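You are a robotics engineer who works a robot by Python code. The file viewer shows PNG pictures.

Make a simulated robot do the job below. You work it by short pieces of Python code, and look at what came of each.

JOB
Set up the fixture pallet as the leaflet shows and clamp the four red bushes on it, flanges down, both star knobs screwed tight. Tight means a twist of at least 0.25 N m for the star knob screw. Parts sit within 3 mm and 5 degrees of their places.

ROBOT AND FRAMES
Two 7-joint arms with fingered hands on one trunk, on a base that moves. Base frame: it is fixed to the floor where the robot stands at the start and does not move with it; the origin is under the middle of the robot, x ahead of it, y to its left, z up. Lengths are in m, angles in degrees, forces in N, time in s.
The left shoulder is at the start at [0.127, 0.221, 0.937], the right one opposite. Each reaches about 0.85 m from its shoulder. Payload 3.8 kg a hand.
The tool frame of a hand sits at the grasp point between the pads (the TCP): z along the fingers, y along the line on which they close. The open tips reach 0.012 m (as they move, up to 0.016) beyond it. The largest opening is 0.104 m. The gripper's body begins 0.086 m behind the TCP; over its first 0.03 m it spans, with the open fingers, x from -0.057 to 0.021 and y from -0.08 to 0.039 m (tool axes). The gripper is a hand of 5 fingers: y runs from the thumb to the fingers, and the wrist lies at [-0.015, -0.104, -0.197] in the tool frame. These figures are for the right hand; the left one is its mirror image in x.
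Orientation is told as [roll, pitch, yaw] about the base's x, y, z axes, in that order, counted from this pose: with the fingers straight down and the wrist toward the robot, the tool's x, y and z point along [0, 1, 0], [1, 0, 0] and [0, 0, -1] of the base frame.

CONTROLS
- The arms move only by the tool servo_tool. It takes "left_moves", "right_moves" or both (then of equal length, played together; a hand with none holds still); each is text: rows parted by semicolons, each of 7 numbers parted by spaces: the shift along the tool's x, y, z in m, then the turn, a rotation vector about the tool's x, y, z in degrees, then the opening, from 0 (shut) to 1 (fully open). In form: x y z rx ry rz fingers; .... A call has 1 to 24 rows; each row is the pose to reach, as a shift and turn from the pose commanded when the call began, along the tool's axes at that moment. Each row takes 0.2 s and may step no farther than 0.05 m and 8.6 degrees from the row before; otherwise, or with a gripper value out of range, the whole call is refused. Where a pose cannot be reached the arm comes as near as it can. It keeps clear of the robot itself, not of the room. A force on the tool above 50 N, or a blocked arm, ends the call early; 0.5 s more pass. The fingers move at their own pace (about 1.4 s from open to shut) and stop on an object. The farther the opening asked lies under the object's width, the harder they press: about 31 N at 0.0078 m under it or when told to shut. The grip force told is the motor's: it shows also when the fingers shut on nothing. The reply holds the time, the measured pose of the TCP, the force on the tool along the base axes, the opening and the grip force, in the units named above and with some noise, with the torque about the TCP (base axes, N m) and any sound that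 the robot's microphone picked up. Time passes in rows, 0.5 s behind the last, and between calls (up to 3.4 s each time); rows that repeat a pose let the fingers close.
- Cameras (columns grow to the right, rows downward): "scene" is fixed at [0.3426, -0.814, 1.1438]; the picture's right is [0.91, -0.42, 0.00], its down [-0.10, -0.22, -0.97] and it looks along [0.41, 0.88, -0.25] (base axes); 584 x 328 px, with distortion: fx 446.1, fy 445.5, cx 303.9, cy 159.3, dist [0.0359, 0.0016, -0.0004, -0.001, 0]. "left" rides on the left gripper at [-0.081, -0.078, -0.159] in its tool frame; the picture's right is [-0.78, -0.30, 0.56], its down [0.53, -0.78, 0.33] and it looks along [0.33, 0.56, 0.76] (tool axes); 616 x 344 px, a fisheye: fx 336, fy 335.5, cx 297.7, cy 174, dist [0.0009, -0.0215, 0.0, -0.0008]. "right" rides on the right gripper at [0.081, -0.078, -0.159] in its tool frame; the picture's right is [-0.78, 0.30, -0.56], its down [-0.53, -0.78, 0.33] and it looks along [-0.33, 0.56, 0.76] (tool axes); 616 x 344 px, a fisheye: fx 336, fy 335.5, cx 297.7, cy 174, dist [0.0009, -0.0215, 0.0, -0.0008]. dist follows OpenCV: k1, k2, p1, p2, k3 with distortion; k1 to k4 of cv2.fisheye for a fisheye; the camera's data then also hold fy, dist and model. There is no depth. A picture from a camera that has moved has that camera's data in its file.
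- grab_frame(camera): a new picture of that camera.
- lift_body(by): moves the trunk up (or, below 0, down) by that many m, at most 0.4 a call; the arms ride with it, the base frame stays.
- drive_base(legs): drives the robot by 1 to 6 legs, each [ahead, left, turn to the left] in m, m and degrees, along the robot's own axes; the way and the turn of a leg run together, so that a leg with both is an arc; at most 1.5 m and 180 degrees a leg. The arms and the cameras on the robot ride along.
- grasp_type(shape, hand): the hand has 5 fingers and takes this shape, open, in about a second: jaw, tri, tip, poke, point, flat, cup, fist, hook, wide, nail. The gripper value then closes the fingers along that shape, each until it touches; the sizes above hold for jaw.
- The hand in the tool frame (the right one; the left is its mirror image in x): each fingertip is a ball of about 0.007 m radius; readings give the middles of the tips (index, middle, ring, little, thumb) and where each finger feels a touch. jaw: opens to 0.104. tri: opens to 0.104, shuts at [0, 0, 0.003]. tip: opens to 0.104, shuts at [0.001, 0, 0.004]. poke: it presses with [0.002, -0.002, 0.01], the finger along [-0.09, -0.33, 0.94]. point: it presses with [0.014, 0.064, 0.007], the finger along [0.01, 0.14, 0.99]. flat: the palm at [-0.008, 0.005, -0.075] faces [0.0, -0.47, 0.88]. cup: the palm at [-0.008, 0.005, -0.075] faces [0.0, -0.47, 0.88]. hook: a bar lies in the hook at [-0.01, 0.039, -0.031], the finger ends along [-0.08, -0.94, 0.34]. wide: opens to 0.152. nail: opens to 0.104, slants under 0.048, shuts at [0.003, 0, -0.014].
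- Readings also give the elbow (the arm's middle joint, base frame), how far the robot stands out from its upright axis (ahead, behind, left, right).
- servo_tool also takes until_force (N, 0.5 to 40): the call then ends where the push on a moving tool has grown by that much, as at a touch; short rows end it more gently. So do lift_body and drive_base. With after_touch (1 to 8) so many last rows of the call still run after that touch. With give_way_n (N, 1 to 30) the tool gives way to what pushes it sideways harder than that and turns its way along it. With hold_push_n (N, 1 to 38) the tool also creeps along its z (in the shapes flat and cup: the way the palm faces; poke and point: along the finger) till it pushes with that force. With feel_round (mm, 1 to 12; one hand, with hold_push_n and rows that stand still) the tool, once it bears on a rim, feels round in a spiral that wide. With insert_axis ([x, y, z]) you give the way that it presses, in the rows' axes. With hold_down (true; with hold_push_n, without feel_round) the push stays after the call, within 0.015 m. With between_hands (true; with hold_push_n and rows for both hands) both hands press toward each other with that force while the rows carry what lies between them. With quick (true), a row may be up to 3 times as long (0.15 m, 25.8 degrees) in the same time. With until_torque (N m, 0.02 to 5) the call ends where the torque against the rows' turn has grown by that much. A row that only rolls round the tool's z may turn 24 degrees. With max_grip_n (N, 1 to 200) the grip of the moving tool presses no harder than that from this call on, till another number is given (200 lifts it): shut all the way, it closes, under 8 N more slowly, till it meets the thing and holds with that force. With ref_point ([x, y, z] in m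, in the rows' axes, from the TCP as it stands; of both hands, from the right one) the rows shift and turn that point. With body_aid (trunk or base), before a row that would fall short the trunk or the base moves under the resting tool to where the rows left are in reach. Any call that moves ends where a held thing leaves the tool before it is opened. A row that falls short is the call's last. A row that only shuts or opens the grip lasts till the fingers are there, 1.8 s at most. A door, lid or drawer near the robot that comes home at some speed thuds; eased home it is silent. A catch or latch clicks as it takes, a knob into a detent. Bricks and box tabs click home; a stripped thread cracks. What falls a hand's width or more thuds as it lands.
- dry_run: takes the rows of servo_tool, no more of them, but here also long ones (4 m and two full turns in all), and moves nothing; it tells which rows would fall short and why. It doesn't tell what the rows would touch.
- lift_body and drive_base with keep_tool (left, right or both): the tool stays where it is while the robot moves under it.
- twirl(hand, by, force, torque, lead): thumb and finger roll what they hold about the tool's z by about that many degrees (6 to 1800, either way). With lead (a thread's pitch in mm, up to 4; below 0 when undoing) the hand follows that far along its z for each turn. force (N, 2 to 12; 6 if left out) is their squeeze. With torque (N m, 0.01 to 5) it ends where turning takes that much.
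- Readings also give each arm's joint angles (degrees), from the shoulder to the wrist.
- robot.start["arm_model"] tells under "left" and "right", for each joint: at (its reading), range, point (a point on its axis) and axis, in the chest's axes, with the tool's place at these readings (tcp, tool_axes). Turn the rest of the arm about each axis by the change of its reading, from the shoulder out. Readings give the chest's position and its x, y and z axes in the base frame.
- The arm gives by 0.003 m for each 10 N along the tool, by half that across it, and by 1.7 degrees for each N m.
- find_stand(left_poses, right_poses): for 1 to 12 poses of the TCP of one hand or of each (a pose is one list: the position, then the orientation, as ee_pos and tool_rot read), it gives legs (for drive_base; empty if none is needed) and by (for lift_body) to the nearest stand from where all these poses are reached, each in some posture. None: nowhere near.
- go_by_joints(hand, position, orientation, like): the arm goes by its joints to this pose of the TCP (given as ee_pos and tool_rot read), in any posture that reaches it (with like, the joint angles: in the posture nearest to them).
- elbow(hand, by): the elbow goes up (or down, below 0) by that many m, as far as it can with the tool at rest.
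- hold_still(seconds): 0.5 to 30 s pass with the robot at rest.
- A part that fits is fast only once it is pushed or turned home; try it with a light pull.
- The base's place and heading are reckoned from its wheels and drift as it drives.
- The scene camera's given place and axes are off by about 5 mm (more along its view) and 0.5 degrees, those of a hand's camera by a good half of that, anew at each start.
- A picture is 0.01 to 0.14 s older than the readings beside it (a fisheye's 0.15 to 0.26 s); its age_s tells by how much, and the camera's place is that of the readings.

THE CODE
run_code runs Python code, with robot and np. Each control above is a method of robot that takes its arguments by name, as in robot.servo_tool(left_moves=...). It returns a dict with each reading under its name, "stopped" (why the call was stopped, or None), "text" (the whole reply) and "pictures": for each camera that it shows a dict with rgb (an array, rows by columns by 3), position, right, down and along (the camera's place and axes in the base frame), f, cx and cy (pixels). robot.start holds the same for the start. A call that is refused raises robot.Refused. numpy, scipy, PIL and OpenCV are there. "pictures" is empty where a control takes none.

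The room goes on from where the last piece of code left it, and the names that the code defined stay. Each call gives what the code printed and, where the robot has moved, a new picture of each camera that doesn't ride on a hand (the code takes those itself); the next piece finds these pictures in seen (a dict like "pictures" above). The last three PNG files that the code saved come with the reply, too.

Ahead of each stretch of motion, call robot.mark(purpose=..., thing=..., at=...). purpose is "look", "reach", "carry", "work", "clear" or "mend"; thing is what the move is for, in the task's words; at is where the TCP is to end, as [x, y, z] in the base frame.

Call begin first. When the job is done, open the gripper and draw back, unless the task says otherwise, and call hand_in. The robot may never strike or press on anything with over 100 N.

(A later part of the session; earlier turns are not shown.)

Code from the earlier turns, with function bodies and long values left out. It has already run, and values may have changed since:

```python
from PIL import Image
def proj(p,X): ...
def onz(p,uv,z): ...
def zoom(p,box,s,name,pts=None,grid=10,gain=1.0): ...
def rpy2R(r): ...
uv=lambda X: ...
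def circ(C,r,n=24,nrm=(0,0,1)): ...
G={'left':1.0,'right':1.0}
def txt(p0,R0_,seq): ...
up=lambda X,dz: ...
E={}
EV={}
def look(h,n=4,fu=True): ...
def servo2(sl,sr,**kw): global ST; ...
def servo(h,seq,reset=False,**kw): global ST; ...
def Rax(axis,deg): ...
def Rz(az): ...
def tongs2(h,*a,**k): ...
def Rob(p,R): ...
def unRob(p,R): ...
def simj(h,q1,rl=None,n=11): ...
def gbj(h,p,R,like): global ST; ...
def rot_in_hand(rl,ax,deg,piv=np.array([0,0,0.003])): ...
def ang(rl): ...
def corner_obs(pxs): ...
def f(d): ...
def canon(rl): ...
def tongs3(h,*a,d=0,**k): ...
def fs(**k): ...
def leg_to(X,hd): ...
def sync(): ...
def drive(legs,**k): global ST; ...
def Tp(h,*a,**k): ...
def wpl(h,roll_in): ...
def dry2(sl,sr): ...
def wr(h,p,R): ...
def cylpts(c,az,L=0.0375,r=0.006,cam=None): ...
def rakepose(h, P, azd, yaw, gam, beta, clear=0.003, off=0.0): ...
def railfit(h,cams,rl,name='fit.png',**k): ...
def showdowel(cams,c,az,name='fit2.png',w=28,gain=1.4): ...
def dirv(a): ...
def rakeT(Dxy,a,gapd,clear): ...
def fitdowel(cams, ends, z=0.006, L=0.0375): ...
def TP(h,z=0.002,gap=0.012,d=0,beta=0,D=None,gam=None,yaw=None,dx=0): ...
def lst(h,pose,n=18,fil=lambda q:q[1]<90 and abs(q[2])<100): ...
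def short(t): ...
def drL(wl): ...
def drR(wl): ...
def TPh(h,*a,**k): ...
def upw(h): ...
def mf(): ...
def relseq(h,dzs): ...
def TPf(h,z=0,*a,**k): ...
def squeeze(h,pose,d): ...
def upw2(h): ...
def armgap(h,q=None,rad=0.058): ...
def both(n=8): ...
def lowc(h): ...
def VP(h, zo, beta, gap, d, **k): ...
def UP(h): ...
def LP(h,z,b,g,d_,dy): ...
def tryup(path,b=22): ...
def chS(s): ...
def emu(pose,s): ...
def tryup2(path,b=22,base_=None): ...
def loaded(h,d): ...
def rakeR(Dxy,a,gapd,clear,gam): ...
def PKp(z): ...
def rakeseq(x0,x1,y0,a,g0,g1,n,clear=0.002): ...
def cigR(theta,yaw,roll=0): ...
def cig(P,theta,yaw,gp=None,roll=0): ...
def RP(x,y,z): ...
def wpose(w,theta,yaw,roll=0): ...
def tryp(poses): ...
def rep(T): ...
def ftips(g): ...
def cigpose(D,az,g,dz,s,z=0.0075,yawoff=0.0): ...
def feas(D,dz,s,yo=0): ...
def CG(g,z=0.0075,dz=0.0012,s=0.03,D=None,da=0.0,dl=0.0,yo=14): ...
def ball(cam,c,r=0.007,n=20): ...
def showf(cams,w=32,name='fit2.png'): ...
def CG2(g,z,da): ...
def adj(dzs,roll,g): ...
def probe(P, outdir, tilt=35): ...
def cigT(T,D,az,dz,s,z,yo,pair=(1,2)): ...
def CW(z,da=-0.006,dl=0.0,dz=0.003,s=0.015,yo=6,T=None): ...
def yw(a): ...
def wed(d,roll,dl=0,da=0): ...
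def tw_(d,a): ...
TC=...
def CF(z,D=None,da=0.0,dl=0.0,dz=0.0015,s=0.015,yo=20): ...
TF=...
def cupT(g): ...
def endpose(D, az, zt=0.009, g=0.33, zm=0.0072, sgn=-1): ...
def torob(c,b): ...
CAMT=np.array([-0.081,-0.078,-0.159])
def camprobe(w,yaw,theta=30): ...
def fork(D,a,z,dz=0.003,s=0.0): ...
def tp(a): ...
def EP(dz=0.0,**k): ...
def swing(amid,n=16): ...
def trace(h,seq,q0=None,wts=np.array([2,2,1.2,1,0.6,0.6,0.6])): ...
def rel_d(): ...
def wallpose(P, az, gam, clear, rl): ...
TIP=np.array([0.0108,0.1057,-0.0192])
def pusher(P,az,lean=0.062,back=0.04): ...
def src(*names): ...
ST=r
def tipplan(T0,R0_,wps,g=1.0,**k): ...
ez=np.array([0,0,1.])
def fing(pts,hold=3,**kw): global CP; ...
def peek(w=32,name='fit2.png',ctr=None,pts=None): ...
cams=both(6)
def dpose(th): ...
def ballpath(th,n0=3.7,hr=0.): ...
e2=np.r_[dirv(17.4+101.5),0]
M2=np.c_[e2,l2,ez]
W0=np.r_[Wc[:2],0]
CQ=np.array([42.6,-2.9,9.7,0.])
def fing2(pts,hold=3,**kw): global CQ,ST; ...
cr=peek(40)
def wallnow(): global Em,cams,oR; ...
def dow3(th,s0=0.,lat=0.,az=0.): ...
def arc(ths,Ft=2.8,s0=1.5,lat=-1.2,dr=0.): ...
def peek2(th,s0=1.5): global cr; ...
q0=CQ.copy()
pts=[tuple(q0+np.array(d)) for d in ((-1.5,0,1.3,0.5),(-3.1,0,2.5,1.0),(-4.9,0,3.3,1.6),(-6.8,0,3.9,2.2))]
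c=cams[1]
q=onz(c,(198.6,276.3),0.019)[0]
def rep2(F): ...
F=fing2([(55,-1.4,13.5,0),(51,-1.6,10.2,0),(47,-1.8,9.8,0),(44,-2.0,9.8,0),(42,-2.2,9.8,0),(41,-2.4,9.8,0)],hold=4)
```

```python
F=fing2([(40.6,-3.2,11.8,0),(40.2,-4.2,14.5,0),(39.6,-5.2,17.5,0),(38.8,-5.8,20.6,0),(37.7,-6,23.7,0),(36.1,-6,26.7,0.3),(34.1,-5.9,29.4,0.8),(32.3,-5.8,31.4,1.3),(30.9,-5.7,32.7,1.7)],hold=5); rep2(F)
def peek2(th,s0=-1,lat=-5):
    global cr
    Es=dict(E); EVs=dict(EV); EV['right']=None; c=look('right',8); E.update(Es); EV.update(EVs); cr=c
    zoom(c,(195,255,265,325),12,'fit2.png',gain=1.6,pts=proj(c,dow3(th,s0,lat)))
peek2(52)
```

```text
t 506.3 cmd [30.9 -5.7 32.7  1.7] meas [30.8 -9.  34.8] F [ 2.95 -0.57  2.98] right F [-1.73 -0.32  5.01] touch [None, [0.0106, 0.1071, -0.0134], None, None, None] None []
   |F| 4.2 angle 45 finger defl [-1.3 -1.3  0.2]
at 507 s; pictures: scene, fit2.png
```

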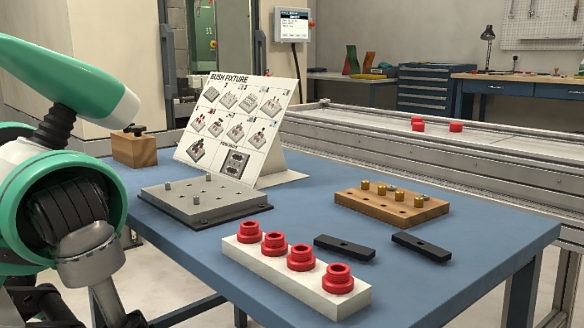

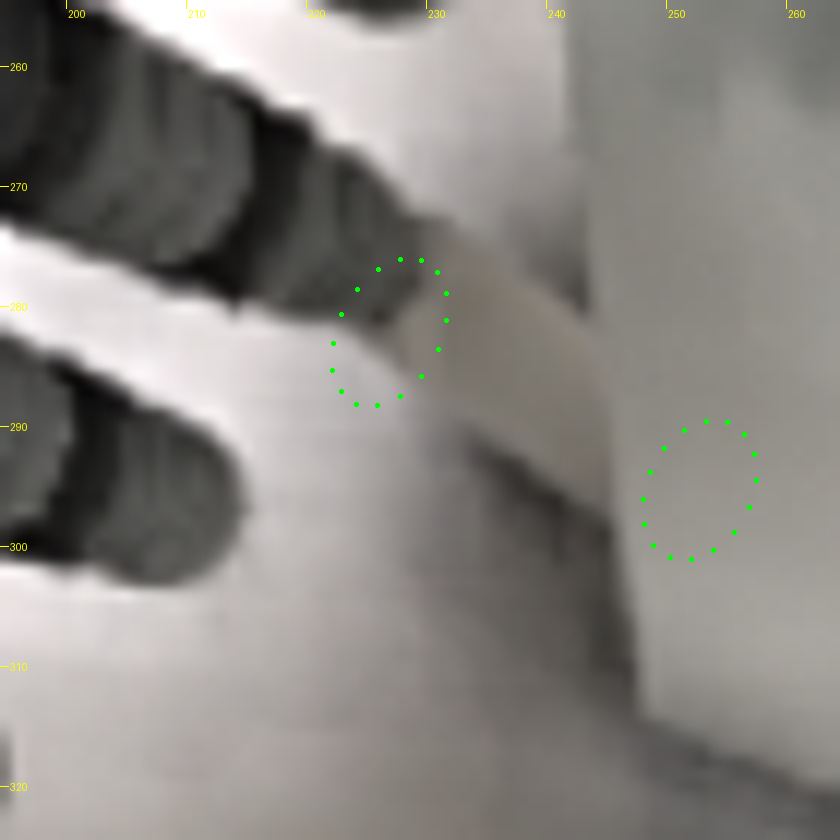

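```python
F=fing2([(29.9,-4.7,33.6,2.0),(28.5,-3.9,34.8,2.4),(26.9,-3.6,36.0,2.9),(25.2,-3.6,37.0,3.4),(23.6,-3.7,37.8,3.9)],hold=3); rep2(F)
peek2(68)
```

```text
t 508.5 cmd [23.6 -3.7 37.8  3.9] meas [19.1 -5.5 41.5] F [ 2.06 -0.12  3.89] right F [-1.61 -0.07  4.77] touch [None, [0.0104, 0.106, -0.0138], None, None, None] None []
   |F| 4.4 angle 62 finger defl [-4.6 -1.6  2.3]
at 510 s; pictures: scene, fit2.png
```

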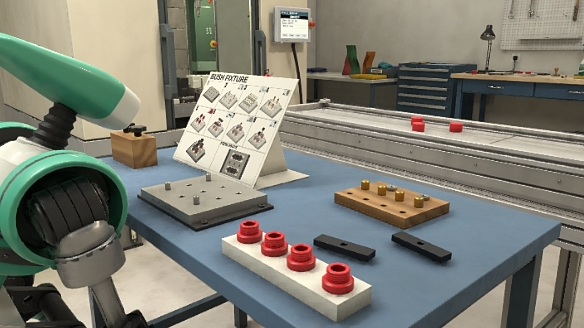

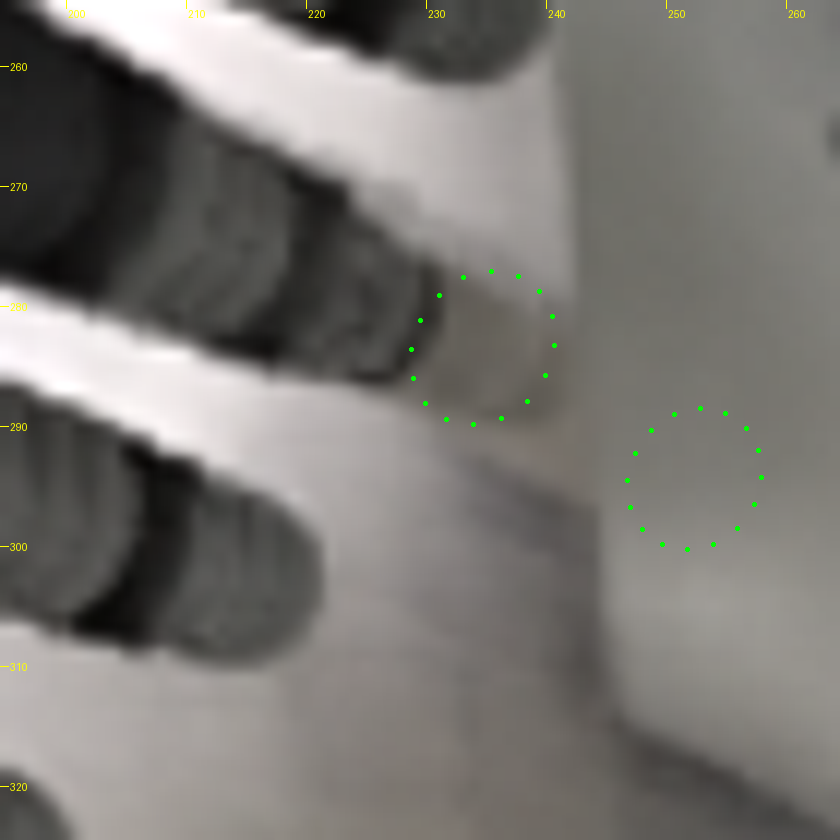

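```python
r=robot.hold_still(seconds=0.5); ST=r; F=M2.T@np.array(r.get('left_mean force',r['left_force'])); print(r['time_s'],F.round(2),r.get('left_touch'),r['left_fingertips'][1], (M2.T@np.array(r['right_force'])).round(2)); rep2(F)
Es=dict(E); EVs=dict(EV); cams=both(10); Em=dict(E); E.update(Es); EV.update(EVs); c=cams[1]
T=Em['left'][0]+np.array(ST['left_fingertips'])@Em['left'][1].T; print((M2.T@(T[1]-W0)*1000).round(1))
a=zoom(c,(205,255,260,320),14,'fit2.png',gain=1.6); b=zoom(c,(205,255,260,320),14,'fit2.png',gain=1.6,pts=np.vstack([ball(c,t) for t in T[:3]]))
cv_=Image.new('RGB',(a.width*2,a.height)); cv_.paste(a,(0,0)); cv_.paste(b,(a.width,0)); cv_.save('fit2.png')
Image.fromarray(np.hstack([cams[0]['rgb'],cams[1]['rgb']]).astype(np.uint8)).resize((1848,516)).save('both.png')
```

```text
510.2 [1.79 0.08 2.48] [None, [0.0114, 0.1093, -0.0154], None, None, None] [0.0099, 0.1054, -0.0186] [-1.34  0.05  7.4 ]
   |F| 3.1 angle 54 finger defl [-0.5 -1.3  0.3]
[23.2 -5.5 39.8]
at 511 s; pictures: scene, fit2.png, both.png
```

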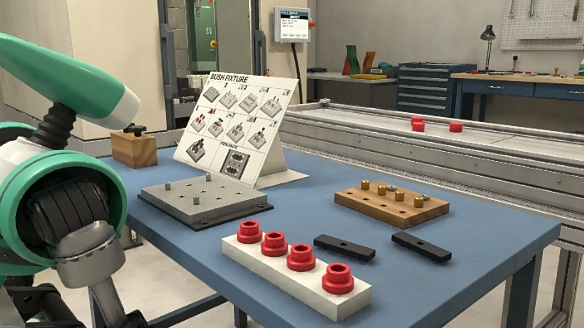

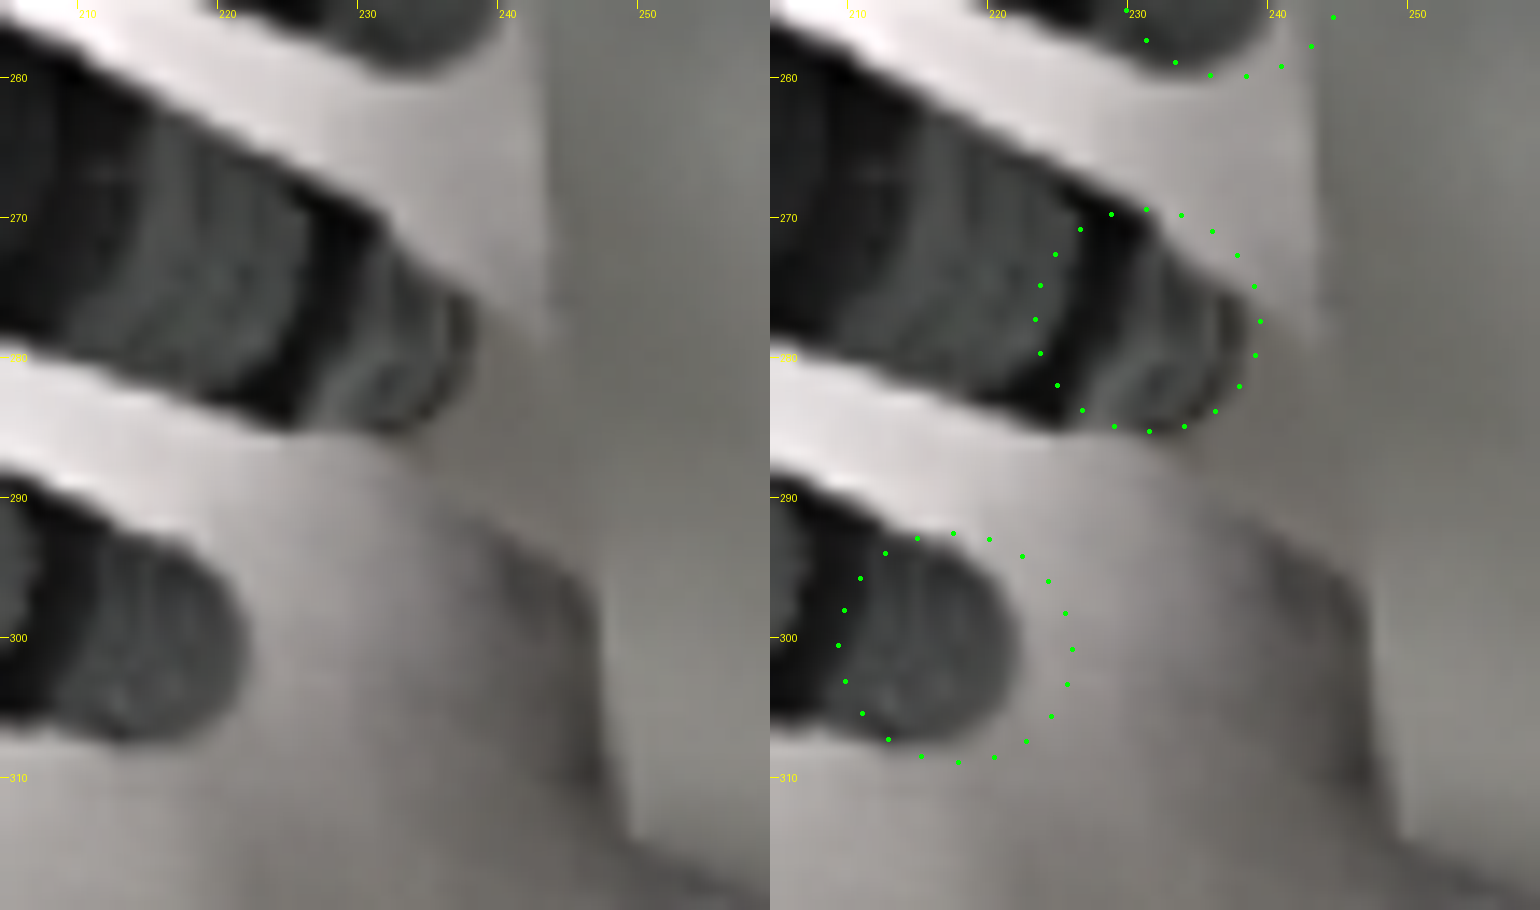

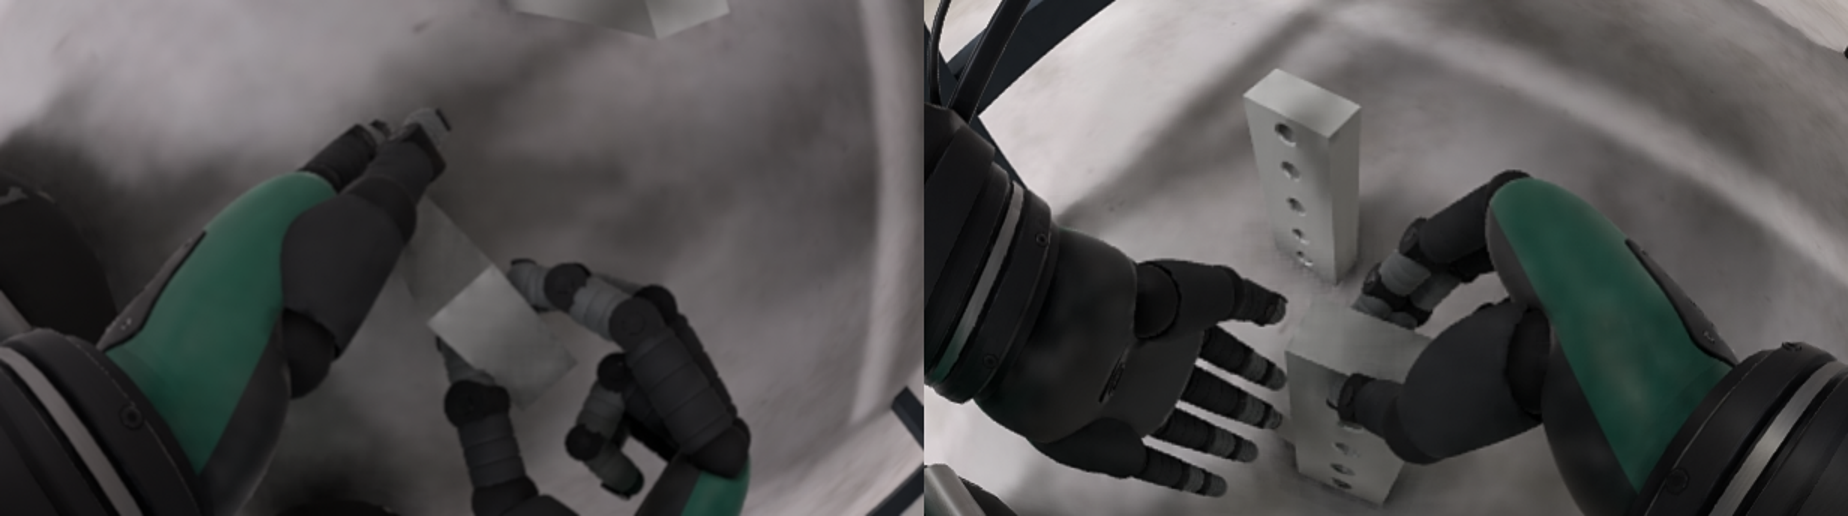

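```python
F=fing2([(21.8,-3.8,38.5,4.3),(19.4,-3.9,39.2,4.7),(17,-4,39.7,5),(14.8,-4.1,40.0,5),(13.2,-4.2,40.2,5)],hold=3); rep2(F)
peek2(88)
```

```text
t 512.7 cmd [13.2 -4.2 40.2  5. ] meas [ 9.  -6.  41.6] F [0.38 0.04 5.03] right F [-1.87  1.1  10.18] touch [None, [0.0116, 0.1093, -0.0152], None, None, None] None []
   |F| 5.0 angle 86 finger defl [-2.1 -0.5 -1.1]
at 513 s; pictures: scene, fit2.png
```

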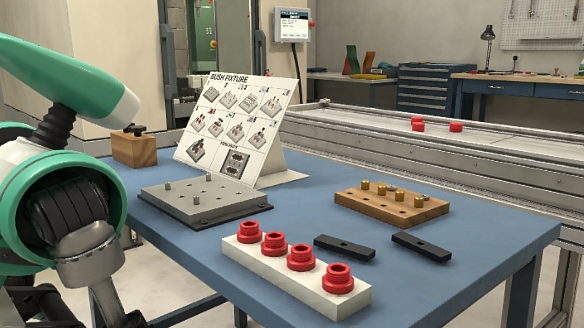

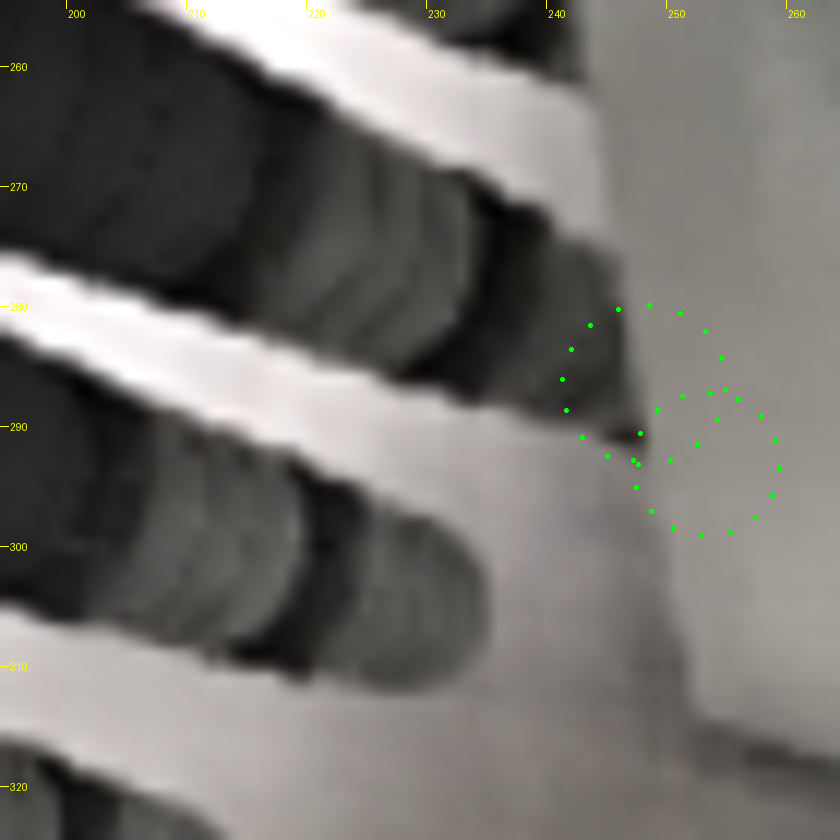

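```python
F=fing2([(13.2,-4.2,41,5),(13.2,-4.2,41.8,5),(13.2,-4.2,42.8,5),(13.3,-4.2,44.2,5),(13.6,-4.2,46.5,5),(15,-4.2,50,5),(20,-4.2,54,5),(30,-4.2,57,5),(40,-4.2,58,5),(45,-4.2,58,5)],hold=2)
Es=dict(E); EVs=dict(EV); cams=both(8); Em=dict(E); E.update(Es); EV.update(EVs)
cv_=Image.new('RGB',(1680,840))
for i,c in enumerate(cams):
    u_=proj(c,W0+np.array([0,0,0.02]))[0].astype(int); w=35
    cv_.paste(zoom(c,(u_[0]-w,u_[1]-w,u_[0]+w,u_[1]+w),12,'fit2.png',gain=1.6,pts=proj(c,dow3(90,-1,-5))),(840*i,0))
cv_.save('fit2.png')
```

```text
t 515.4 cmd [45.  -4.2 58.   5. ] meas [44.4 -5.5 58.6] F [0.21 0.22 0.19] right F [-0.97  0.43  5.47] touch None None []
at 515 s; pictures: scene, fit2.png
```

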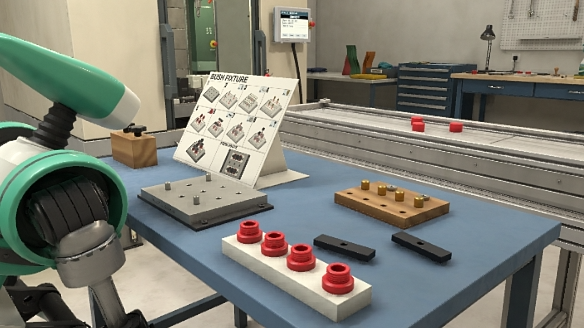

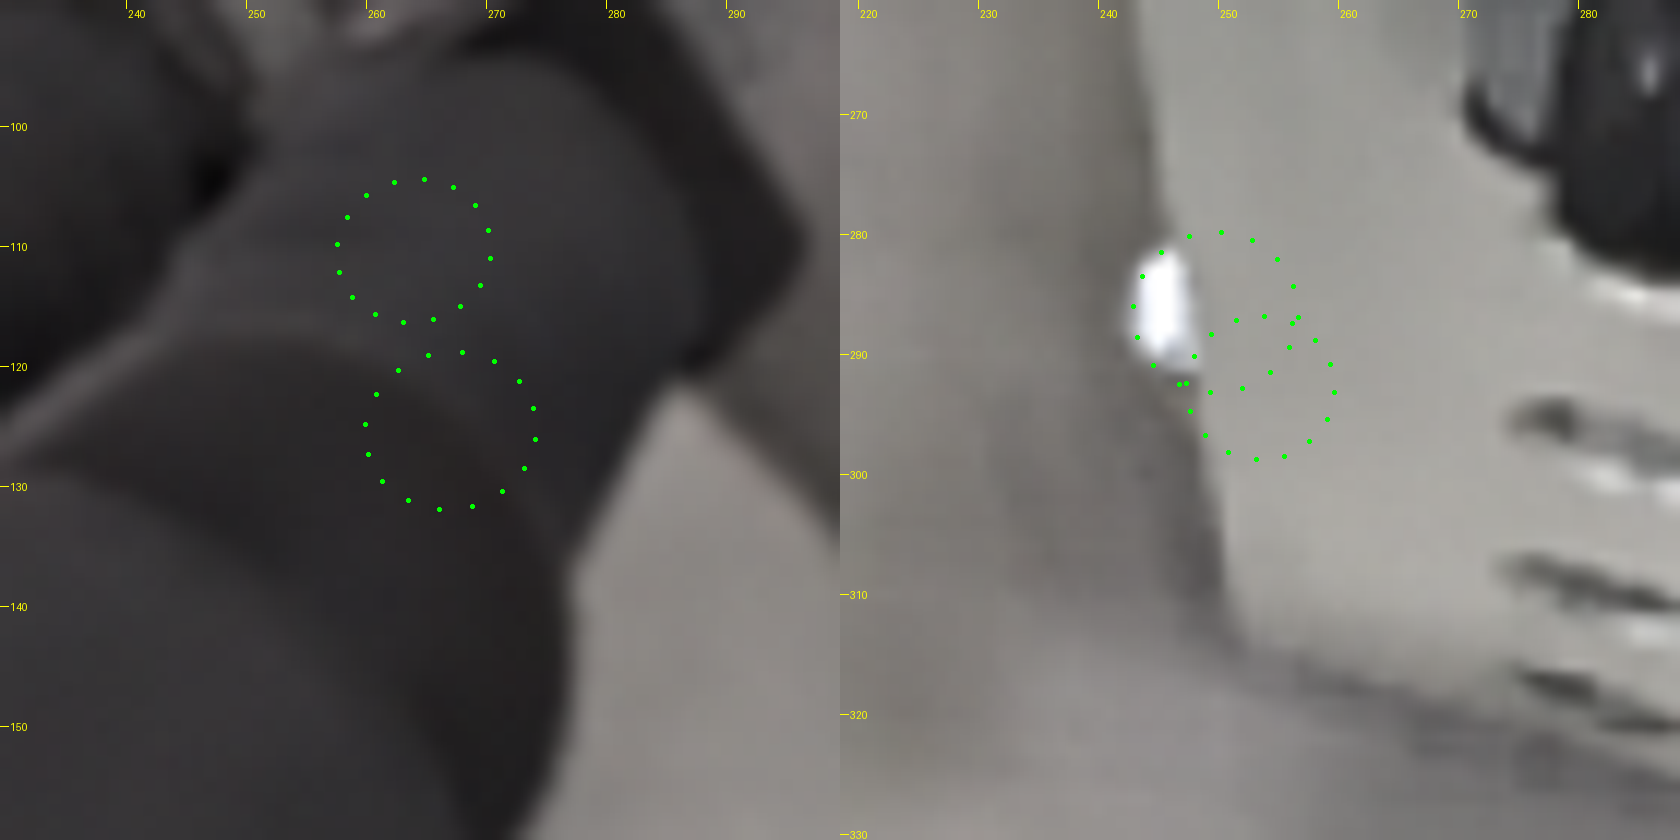

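```python
Du=W0+M2@np.array([0.005,-0.005,0]); print(unRob(Du,np.eye(3))[0],uv(Du))
FD=np.array([0,0.88,0.475]); FD/=np.linalg.norm(FD); PN=np.array([0,-FD[2],FD[1]])
MCP=np.array([[-0.006,0,0],[0.011,0,0],[0.028,0,0]])+ (TF[1]-0.085*FD)*np.array([0,1,1])
def shaft(T,k,d):
    a=T[k]-MCP[k]; a/=np.linalg.norm(a); s=((T[k]-T[1])@FD+d)/(a@FD); return T[k]-a*s
for nm,T in (('cup',TC),('flat',TF)):
    m,rg=shaft(T,1,0.021),shaft(T,2,0.021); print(nm,(m*1000).round(1),(rg*1000).round(1),'spacing',((rg-m)*1000).round(1),'normal off',((rg-m)@PN*1000).round(1),'mid PN',((m+rg)/2@PN*1000).round(1))
XC=(shaft(TC,1,0.021)+shaft(TC,2,0.021))/2; XF=(shaft(TF,1,0.021)+shaft(TF,2,0.021))/2
def forkpose(P,yaw,inc=36,roll=0):
    # robot frame: the cup's crossing point at P, fingers inc degrees from straight down
    pitch=(90-inc)-np.degrees(np.arctan2(FD[2],FD[1]))
    R=Rz(yaw)@Rax([1,0,0],roll)@rpy2R([0,pitch,0]); return np.array(P)-R@XC,R
for yaw in (-5,0,5,10):
  for X in ((0.335,0.255),(0.345,0.255),(0.345,0.24)):
    p,R=forkpose([X[0],X[1],0.034],yaw); w,d=wr('left',p,R); T=p+TC@R.T
    print(yaw,X,'wrist',w.round(3),round(d,3),'x+y %.3f'%(w[0]+w[1]),'tips z',(T[:,2]*1000).round(0),'thumb',T[4].round(3),'cam',(p+R@CAMT).round(3),'flat tips z',((p+TF@R.T)[:,2]*1000).round(0)[1:3])
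```

```text
[0.3477 0.0914 0.    ] [0.4793 0.2318 0.    ]
cup [  9.5  90.8 -32.2] [ 37.1  91.2 -32.8] spacing [27.6  0.3 -0.6] normal off -0.7 mid PN -71.8
flat [ 11.2  87.2 -29. ] [ 32.1  87.6 -29.8] spacing [21.   0.4 -0.8] normal off -0.9 mid PN -67.4
-5 (0.335, 0.255) wrist [0.23  0.256 0.267] 0.608 x+y 0.486 tips z [27. 18. 26. 47. 58.] thumb [0.285 0.181 0.058] cam [0.229 0.16  0.221] flat tips z [15. 24.]
-5 (0.345, 0.255) wrist [0.24  0.256 0.267] 0.609 x+y 0.496 tips z [27. 18. 26. 47. 58.] thumb [0.295 0.181 0.058] cam [0.239 0.16  0.221] flat tips z [15. 24.]
-5 (0.345, 0.24) wrist [0.24  0.241 0.267] 0.608 x+y 0.481 tips z [27. 18. 26. 47. 58.] thumb [0.295 0.166 0.058] cam [0.239 0.145 0.221] flat tips z [15. 24.]
0 (0.335, 0.255) wrist [0.23  0.247 0.267] 0.607 x+y 0.477 tips z [27. 18. 26. 47. 58.] thumb [0.291 0.177 0.058] cam [0.237 0.151 0.221] flat tips z [15. 24.]
0 (0.345, 0.255) wrist [0.24  0.247 0.267] 0.609 x+y 0.487 tips z [27. 18. 26. 47. 58.] thumb [0.301 0.177 0.058] cam [0.247 0.151 0.221] flat tips z [15. 24.]
0 (0.345, 0.24) wrist [0.24  0.232 0.267] 0.608 x+y 0.472 tips z [27. 18. 26. 47. 58.] thumb [0.301 0.162 0.058] cam [0.247 0.136 0.221] flat tips z [15. 24.]
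5 (0.335, 0.255) wrist [0.231 0.238 0.267] 0.607 x+y 0.469 tips z [27. 18. 26. 47. 58.] thumb [0.298 0.173 0.058] cam [0.247 0.143 0.221] flat tips z [15. 24.]
5 (0.345, 0.255) wrist [0.241 0.238 0.267] 0.608 x+y 0.479 tips z [27. 18. 26. 47. 58.] thumb [0.308 0.173 0.058] cam [0.257 0.143 0.221] flat tips z [15. 24.]
5 (0.345, 0.24) wrist [0.241 0.223 0.267] 0.608 x+y 0.464 tips z [27. 18. 26. 47. 58.] thumb [0.308 0.158 0.058] cam [0.257 0.128 0.221] flat tips z [15. 24.]
10 (0.335, 0.255) wrist [0.233 0.229 0.267] 0.607 x+y 0.462 tips z [27. 18. 26. 47. 58.] thumb [0.306 0.171 0.058] cam [0.257 0.135 0.221] flat tips z [15. 24.]
10 (0.345, 0.255) wrist [0.243 0.229 0.267] 0.609 x+y 0.472 tips z [27. 18. 26. 47. 58.] thumb [0.316 0.171 0.058] cam [0.267 0.135 0.221] flat tips z [15. 24.]
10 (0.345, 0.24) wrist [0.243 0.214 0.267] 0.608 x+y 0.457 tips z [27. 18. 26. 47. 58.] thumb [0.316 0.156 0.058] cam [0.267 0.12  0.221] flat tips z [15. 24.]
at 515 s; pictures: none, as the robot has not moved
```

```python
XD=np.array([0.352,0.262]); FY=8
pf,Rf=Rob(*forkpose([XD[0],XD[1],0.078],FY))
E['left']=Em['left']; E['right']=Em['right']
T0=E['left'][0]+E['left'][1]@TIP
sl=tipplan(T0,E['left'][1],[(pf+Rf@TIP,Rf)],v=0.025,w=7.5,acc=0.008)
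p,R=E['right']
sr=[(p-e2*a+ez*z,R,0) for a,z in ((0.001,0.0005),(0.0025,0.0015),(0.0045,0.003),(0.008,0.005),(0.013,0.009),(0.019,0.016),(0.024,0.025),(0.027,0.033),(0.028,0.038))]
for (q,m),s in list(zip(trace('left',sl),sl))[::3]: print(q.round(0),round(m,1),armgap('left',q))
for (q,m),s in list(zip(trace('right',sr),sr))[::2]: print(q.round(0),round(m,1),armgap('right',q))
low=[(up(pf,-z),Rf,1) for z in (0.02,0.04,0.048)]
ok=dry2(sl+low,sr)
if ok:
    robot.mark(purpose="mend",thing="dropped steel dowel",at=[float(x) for x in pf])
    r=servo2(sl,sr)
    r=robot.grasp_type(shape='cup',hand='left'); ST=r; G['left']=1.0; print(r['left_fingertips'])
    cams=both(8)
    def showup(cams,D,w=30,name='fit2.png',fing=False,z0=0.):
        cv_=Image.new('RGB',(800*len(cams),800))
        for i,c in enumerate(cams):
            u_=proj(c,up(D,z0+0.025))[0].astype(int)
            pts=proj(c,np.vstack([circ(up(D,z0+z),0.006,16,ez) for z in (0.001,0.0365)]))
            if fing:
                T=E['left'][0]+np.array(ST['left_fingertips'])@E['left'][1].T; pts=np.vstack([pts]+[ball(c,t) for t in T[1:3]])
            cv_.paste(zoom(c,(u_[0]-w,u_[1]-w,u_[0]+w,u_[1]+w),400/w,name,gain=1.4,pts=pts),(800*i,0))
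        cv_.save(name)
    showup(cams,Du)
```

```text
[ 16.  13. -25.  59.  60. -29.  73.] 36.1 0.092
[ 16.  14. -25.  61.  47. -32.  68.] 36.6 0.092
[ 15.  15. -26.  62.  34. -33.  62.] 38.0 0.092
[ 15.  16. -28.  62.  21. -32.  54.] 39.5 0.093
[ 13.  17. -27.  61.   8. -29.  45.] 40.2 0.093
[ 13.  18. -27.  59.  -1. -26.  41.] 40.9 0.093
[ 43.   7. -81.  42.  93.  10. -11.] 30.0 0.05
[ 43.   8. -81.  44.  98.  10. -15.] 31.4 0.05
[ 43.  11. -81.  49. 106.  10. -23.] 34.3 0.049
[ 44.  17. -84.  57. 124.  12. -39.] 39.8 0.046
[ 45.  20. -85.  63. 134.  14. -47.] 30.3 0.044
every row is in reach
t 519.1 left [0.2649 0.465  0.0865] [-0.2, 25.7, 24.9] F [0.1, 0.4, 0.3] T [0.01, 0.03, -0.02] gap 0.0 grip 0.1 q [17.7, 24.1, -41.6, 58.4, -1.2, -25.8, 55.6] stopped: None
    left joints allow a turn about the tool's z of: [20.0, -50.0]
    right joints allow a turn about the tool's z of: [20.0, 0.0]
t 519.1 right [0.436  0.3209 0.1821] [31.9, 4.8, 29.0] F [0.7, -0.1, -1.9] T [0.02, -0.07, 0.0] gap 0.0129 grip 28.0 q [45.4, 19.9, -85.8, 62.5, 130.8, 14.3, -43.5] stopped: None
    right_touch: [[0.0105, 0.0099, 0.0022], [-0.0114, 0.01, 0.0029], -, -, [-0.0022, -0.0167, 0.0029]]
    left joints allow a turn about the tool's z of: [20.0, -50.0]
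    right joints allow a turn about the tool's z of: [20.0, 0.0]
[[-0.0198, 0.0993, -0.028], [0.0102, 0.1102, -0.0244], [0.0372, 0.0984, -0.0253], [0.064, 0.0776, -0.0392], [-0.0505, 0.0434, -0.036]]
at 520 s; pictures: scene, fit2.png
```

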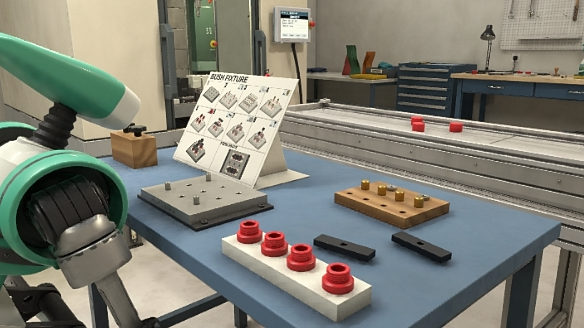

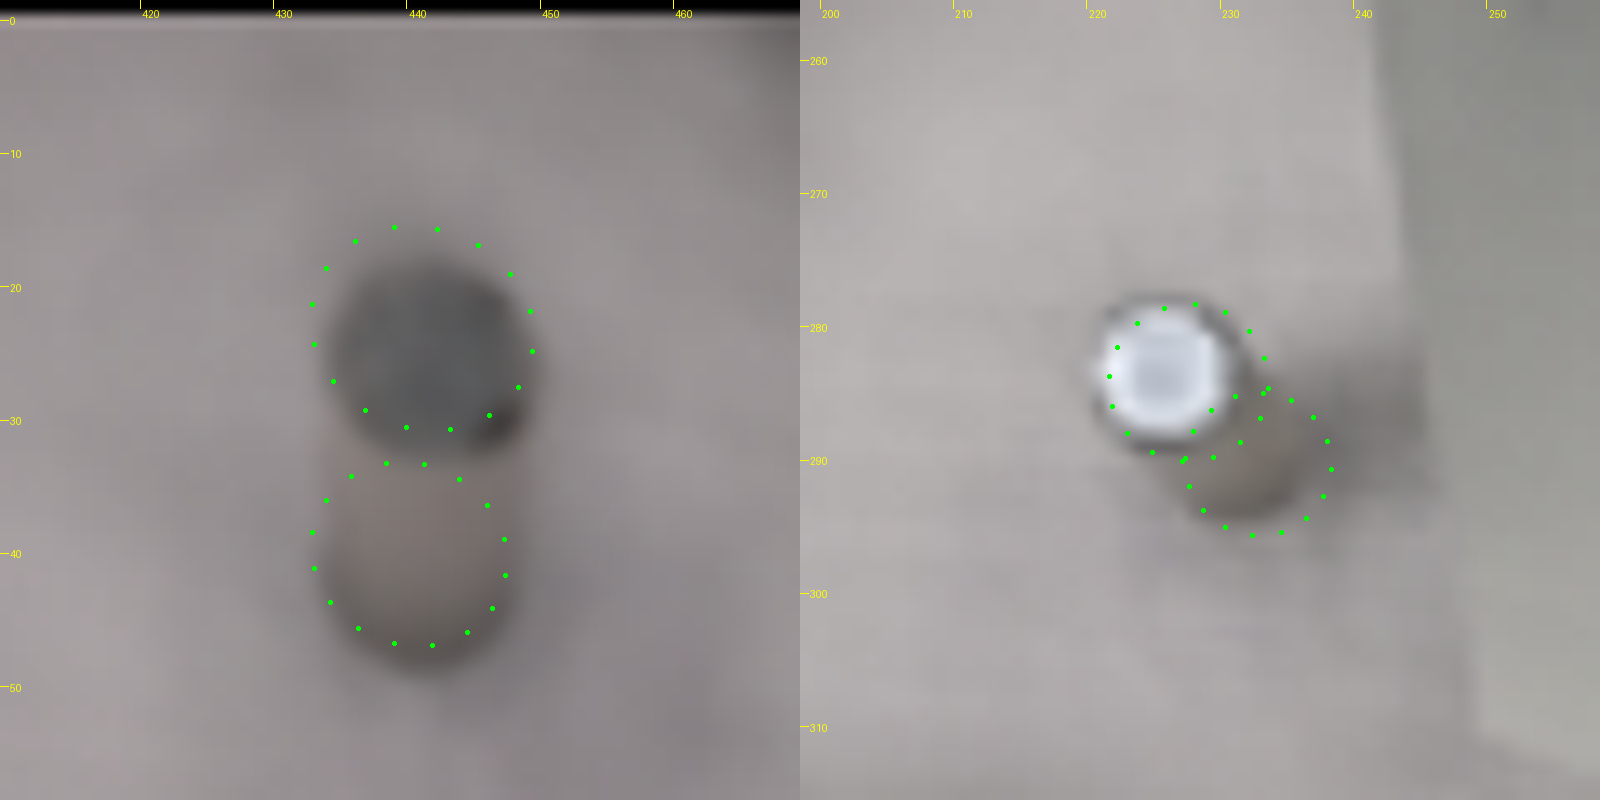

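```python
a=onz(cams[0],(441.8,25.4),0.0368)[0]; b=onz(cams[1],(225.9,283.5),0.0368)[0]; print(a,b,Du)
Du=np.r_[((a+b)/2)[:2],0]
dr=unRob(Du,np.eye(3))[0]; leg=[float(dr[0]-XD[0]),float(dr[1]-XD[1]),0.]; print(leg)
robot.mark(purpose="mend",thing="dropped steel dowel",at=[float(x) for x in E['left'][0]+Rz(17.4)@np.array([leg[0],leg[1],0])])
r=drive([leg]); r=robot.hold_still(seconds=0.5); ST=r
cams=both(10); showup(cams,Du,w=45,fing=True)
print(unRob(Du,np.eye(3))[0], unRob(E['left'][0]+E['left'][1]@XC,np.eye(3))[0], r['left_fingertips'])
Image.fromarray(np.hstack([cams[0]['rgb'],cams[1]['rgb']]).astype(np.uint8)).resize((1848,516)).save('both.png')
```

```text
[0.3874 0.3632 0.0368] [0.3885 0.3648 0.0368] [0.3894 0.3631 0.    ]
[-0.005480426614364209, -0.1694760061108301, 0.0]
t 521.7 [0.1321, 0.011, 17.7] [ 0.1294 -0.0286  0.    ] None F [-0.6, 0.9, -0.6] [-0.2, 0.1, -2.4] out [0.439, 0.379, 0.398, 0.363]
[0.351  0.2581 0.    ] [0.3518 0.2631 0.0772] [[-0.0189, 0.099, -0.0288], [0.0102, 0.1102, -0.0244], [0.0385, 0.0981, -0.0245], [0.064, 0.0776, -0.0392], [-0.0545, 0.0408, -0.0351]]
at 522 s; pictures: scene, fit2.png, both.png
```

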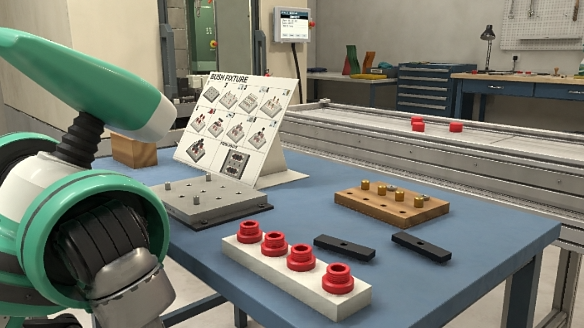

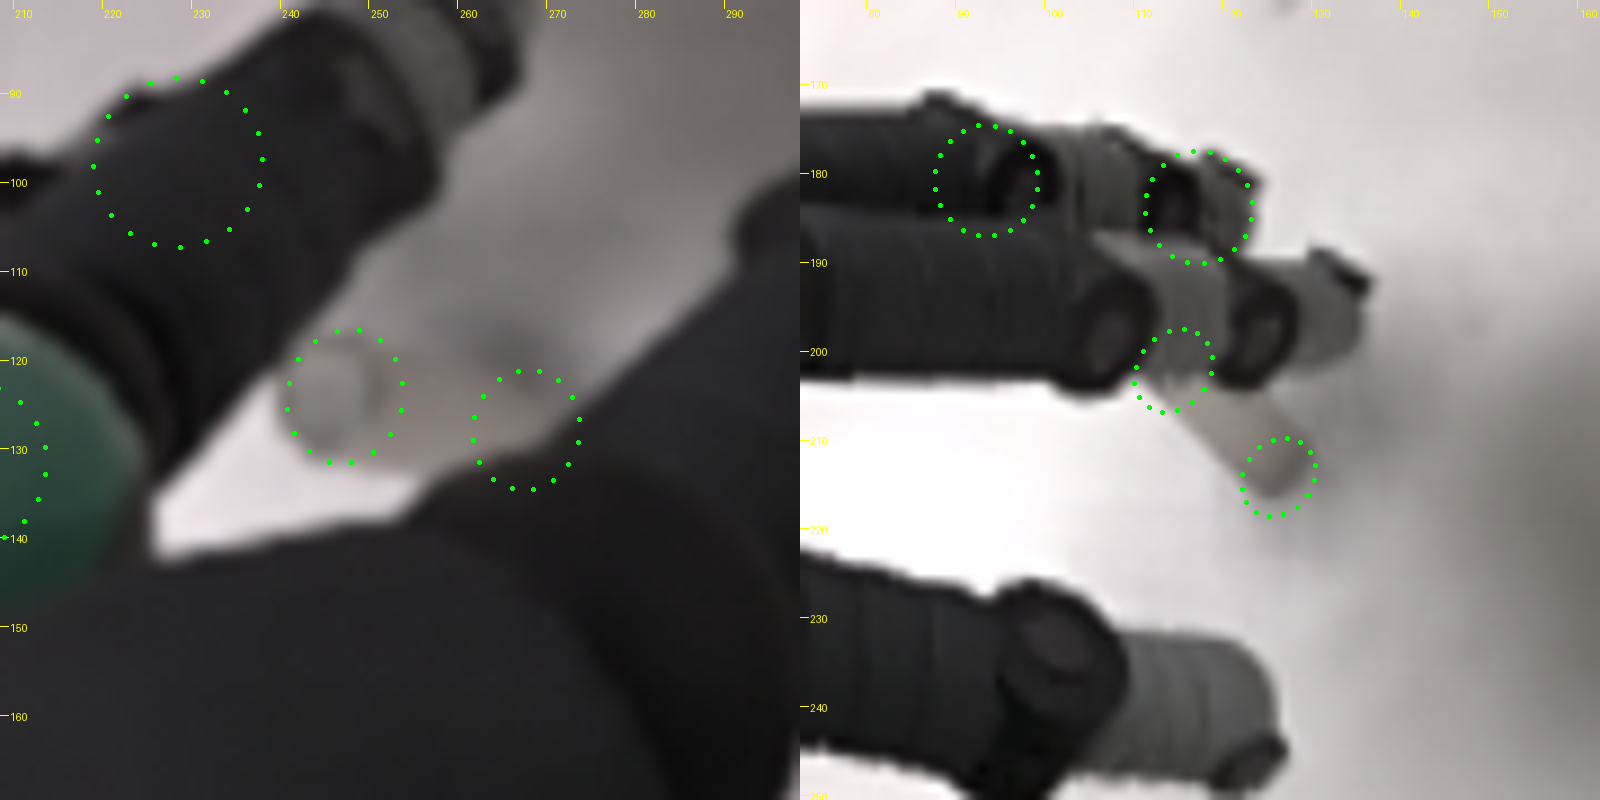

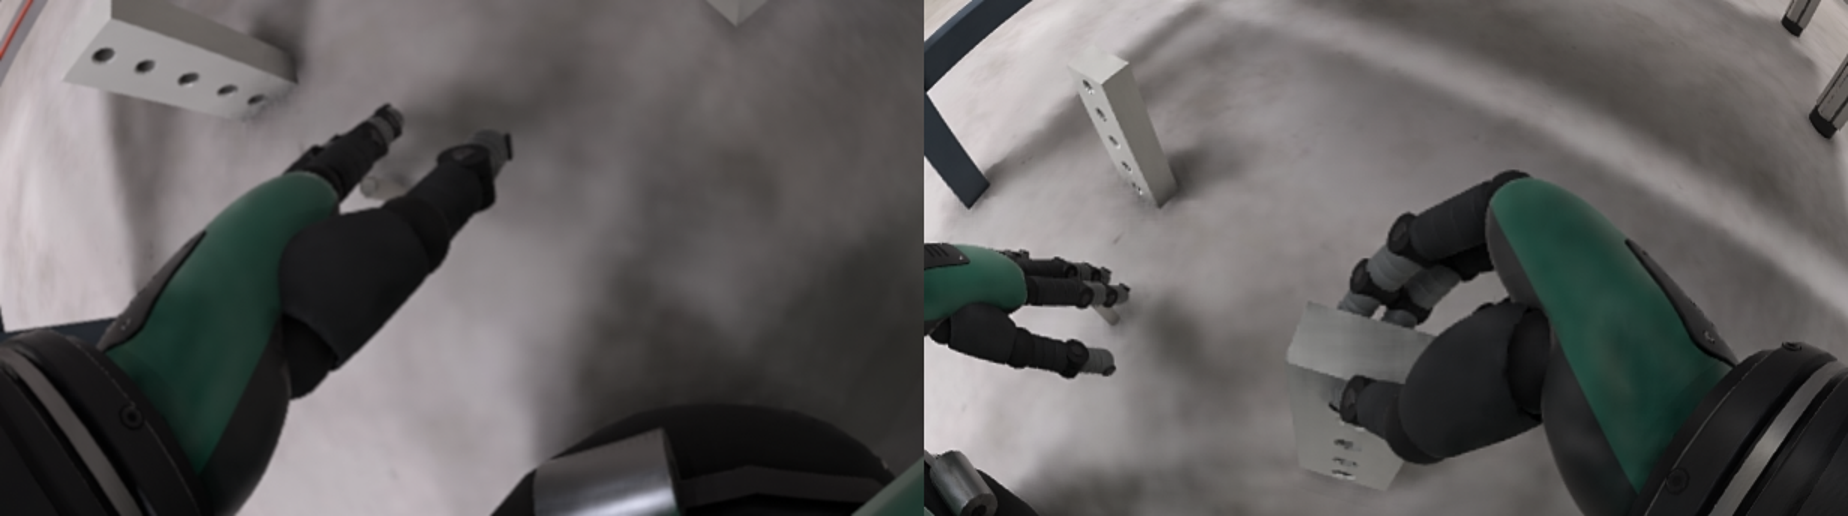

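```python
a=onz(cams[0],(246.2,124.5),0.0368)[0]; b=onz(cams[1],(125.6,212.6),0.001)[0]; print(a,b,Du)
Du=np.r_[a[:2],0]
p,R=E['left']; Xt=XC+np.array([-0.0003,0,0])
def at(z): return (np.r_[Du[:2],z]-R@Xt,R,1.0)
z0=(p+R@Xt)[2]
seq=[(p+(at(0.066)[0]-p)*k,R,1.0) for k in (0.4,1)]+[at(z) for z in (0.058,0.053,0.049,0.046,0.043,0.040,0.0375,0.035,0.034,0.034,0.034,0.034)]
d=robot.dry_run(left_moves=txt(p,R,seq))['text'].split('\n')[0]; print(d)
if 'every row' in d:
    robot.mark(purpose="mend",thing="dropped steel dowel",at=[float(x) for x in seq[-1][0]])
    r=servo('left',seq,until_force=3); print(mf()[0],r['left_fingertips'])
    Es=dict(E); cams=both(8); showup(cams,Du,w=40,fing=True); E['left']=Es['left']
```

```text
[0.3877 0.3648 0.0368] [0.3882 0.3666 0.001 ] [0.3879 0.364  0.    ]
every row is in reach
t 525.5 left [0.3109 0.3017 0.0437] [-0.2, 25.7, 25.2] F [-0.4, -0.3, 0.0] T [0.01, -0.02, 0.0] gap 0.0596 grip 0.1 q [26.9, 12.8, -40.8, 31.6, -6.0, -13.0, 55.9] stopped: None
    left_mean force: [-0.22, -0.18, -0.56]
    left joints allow a turn about the tool's z of: [10.0, -10.0]
    meas-aim mm [ 0.3 -1.3 -0.4] deg [-0.05  0.09  0.03] meas-chain [ 0.3 -1.3 -0.4]
[-0.22 -0.18 -0.56] [[-0.0189, 0.099, -0.0288], [0.0102, 0.1102, -0.0244], [0.0385, 0.0981, -0.0245], [0.064, 0.0776, -0.0392], [-0.0545, 0.0408, -0.0351]]
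at 526 s; pictures: scene, fit2.png
```

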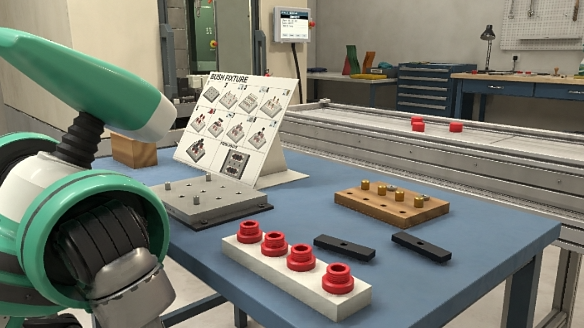

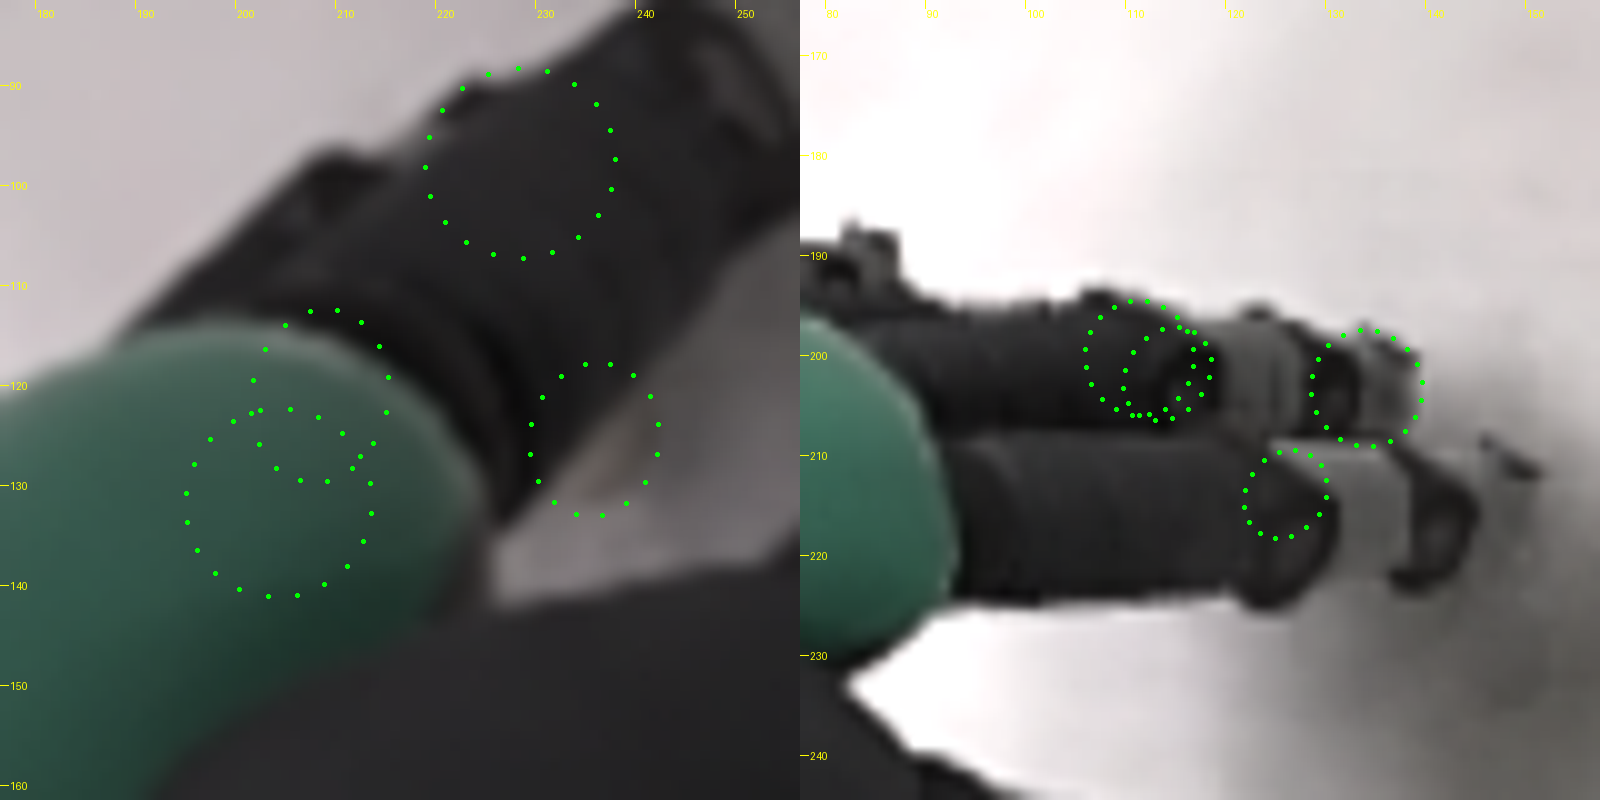

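```python
robot.mark(purpose="mend",thing="dropped steel dowel",at=[float(x) for x in up(E['left'][0],0.02)])
r=robot.grasp_type(shape='flat',hand='left'); ST=r; print(r['time_s'],r['left_fingertips'],r.get('left_touch'),r['left_force'])
Es=dict(E); cams=both(4); showup(cams,Du,w=40,fing=True); E['left']=Es['left']
```

```text
526.4 [[-0.0119, 0.0979, -0.0246], [0.0096, 0.1066, -0.0182], [0.0341, 0.0976, -0.024], [0.0551, 0.0749, -0.0344], [-0.0432, 0.0542, -0.0473]] [None, [0.0163, 0.0906, -0.036], [0.0271, 0.0887, -0.0344], None, None] [0.6, -0.6, 1.0]
at 527 s; pictures: scene, fit2.png
```

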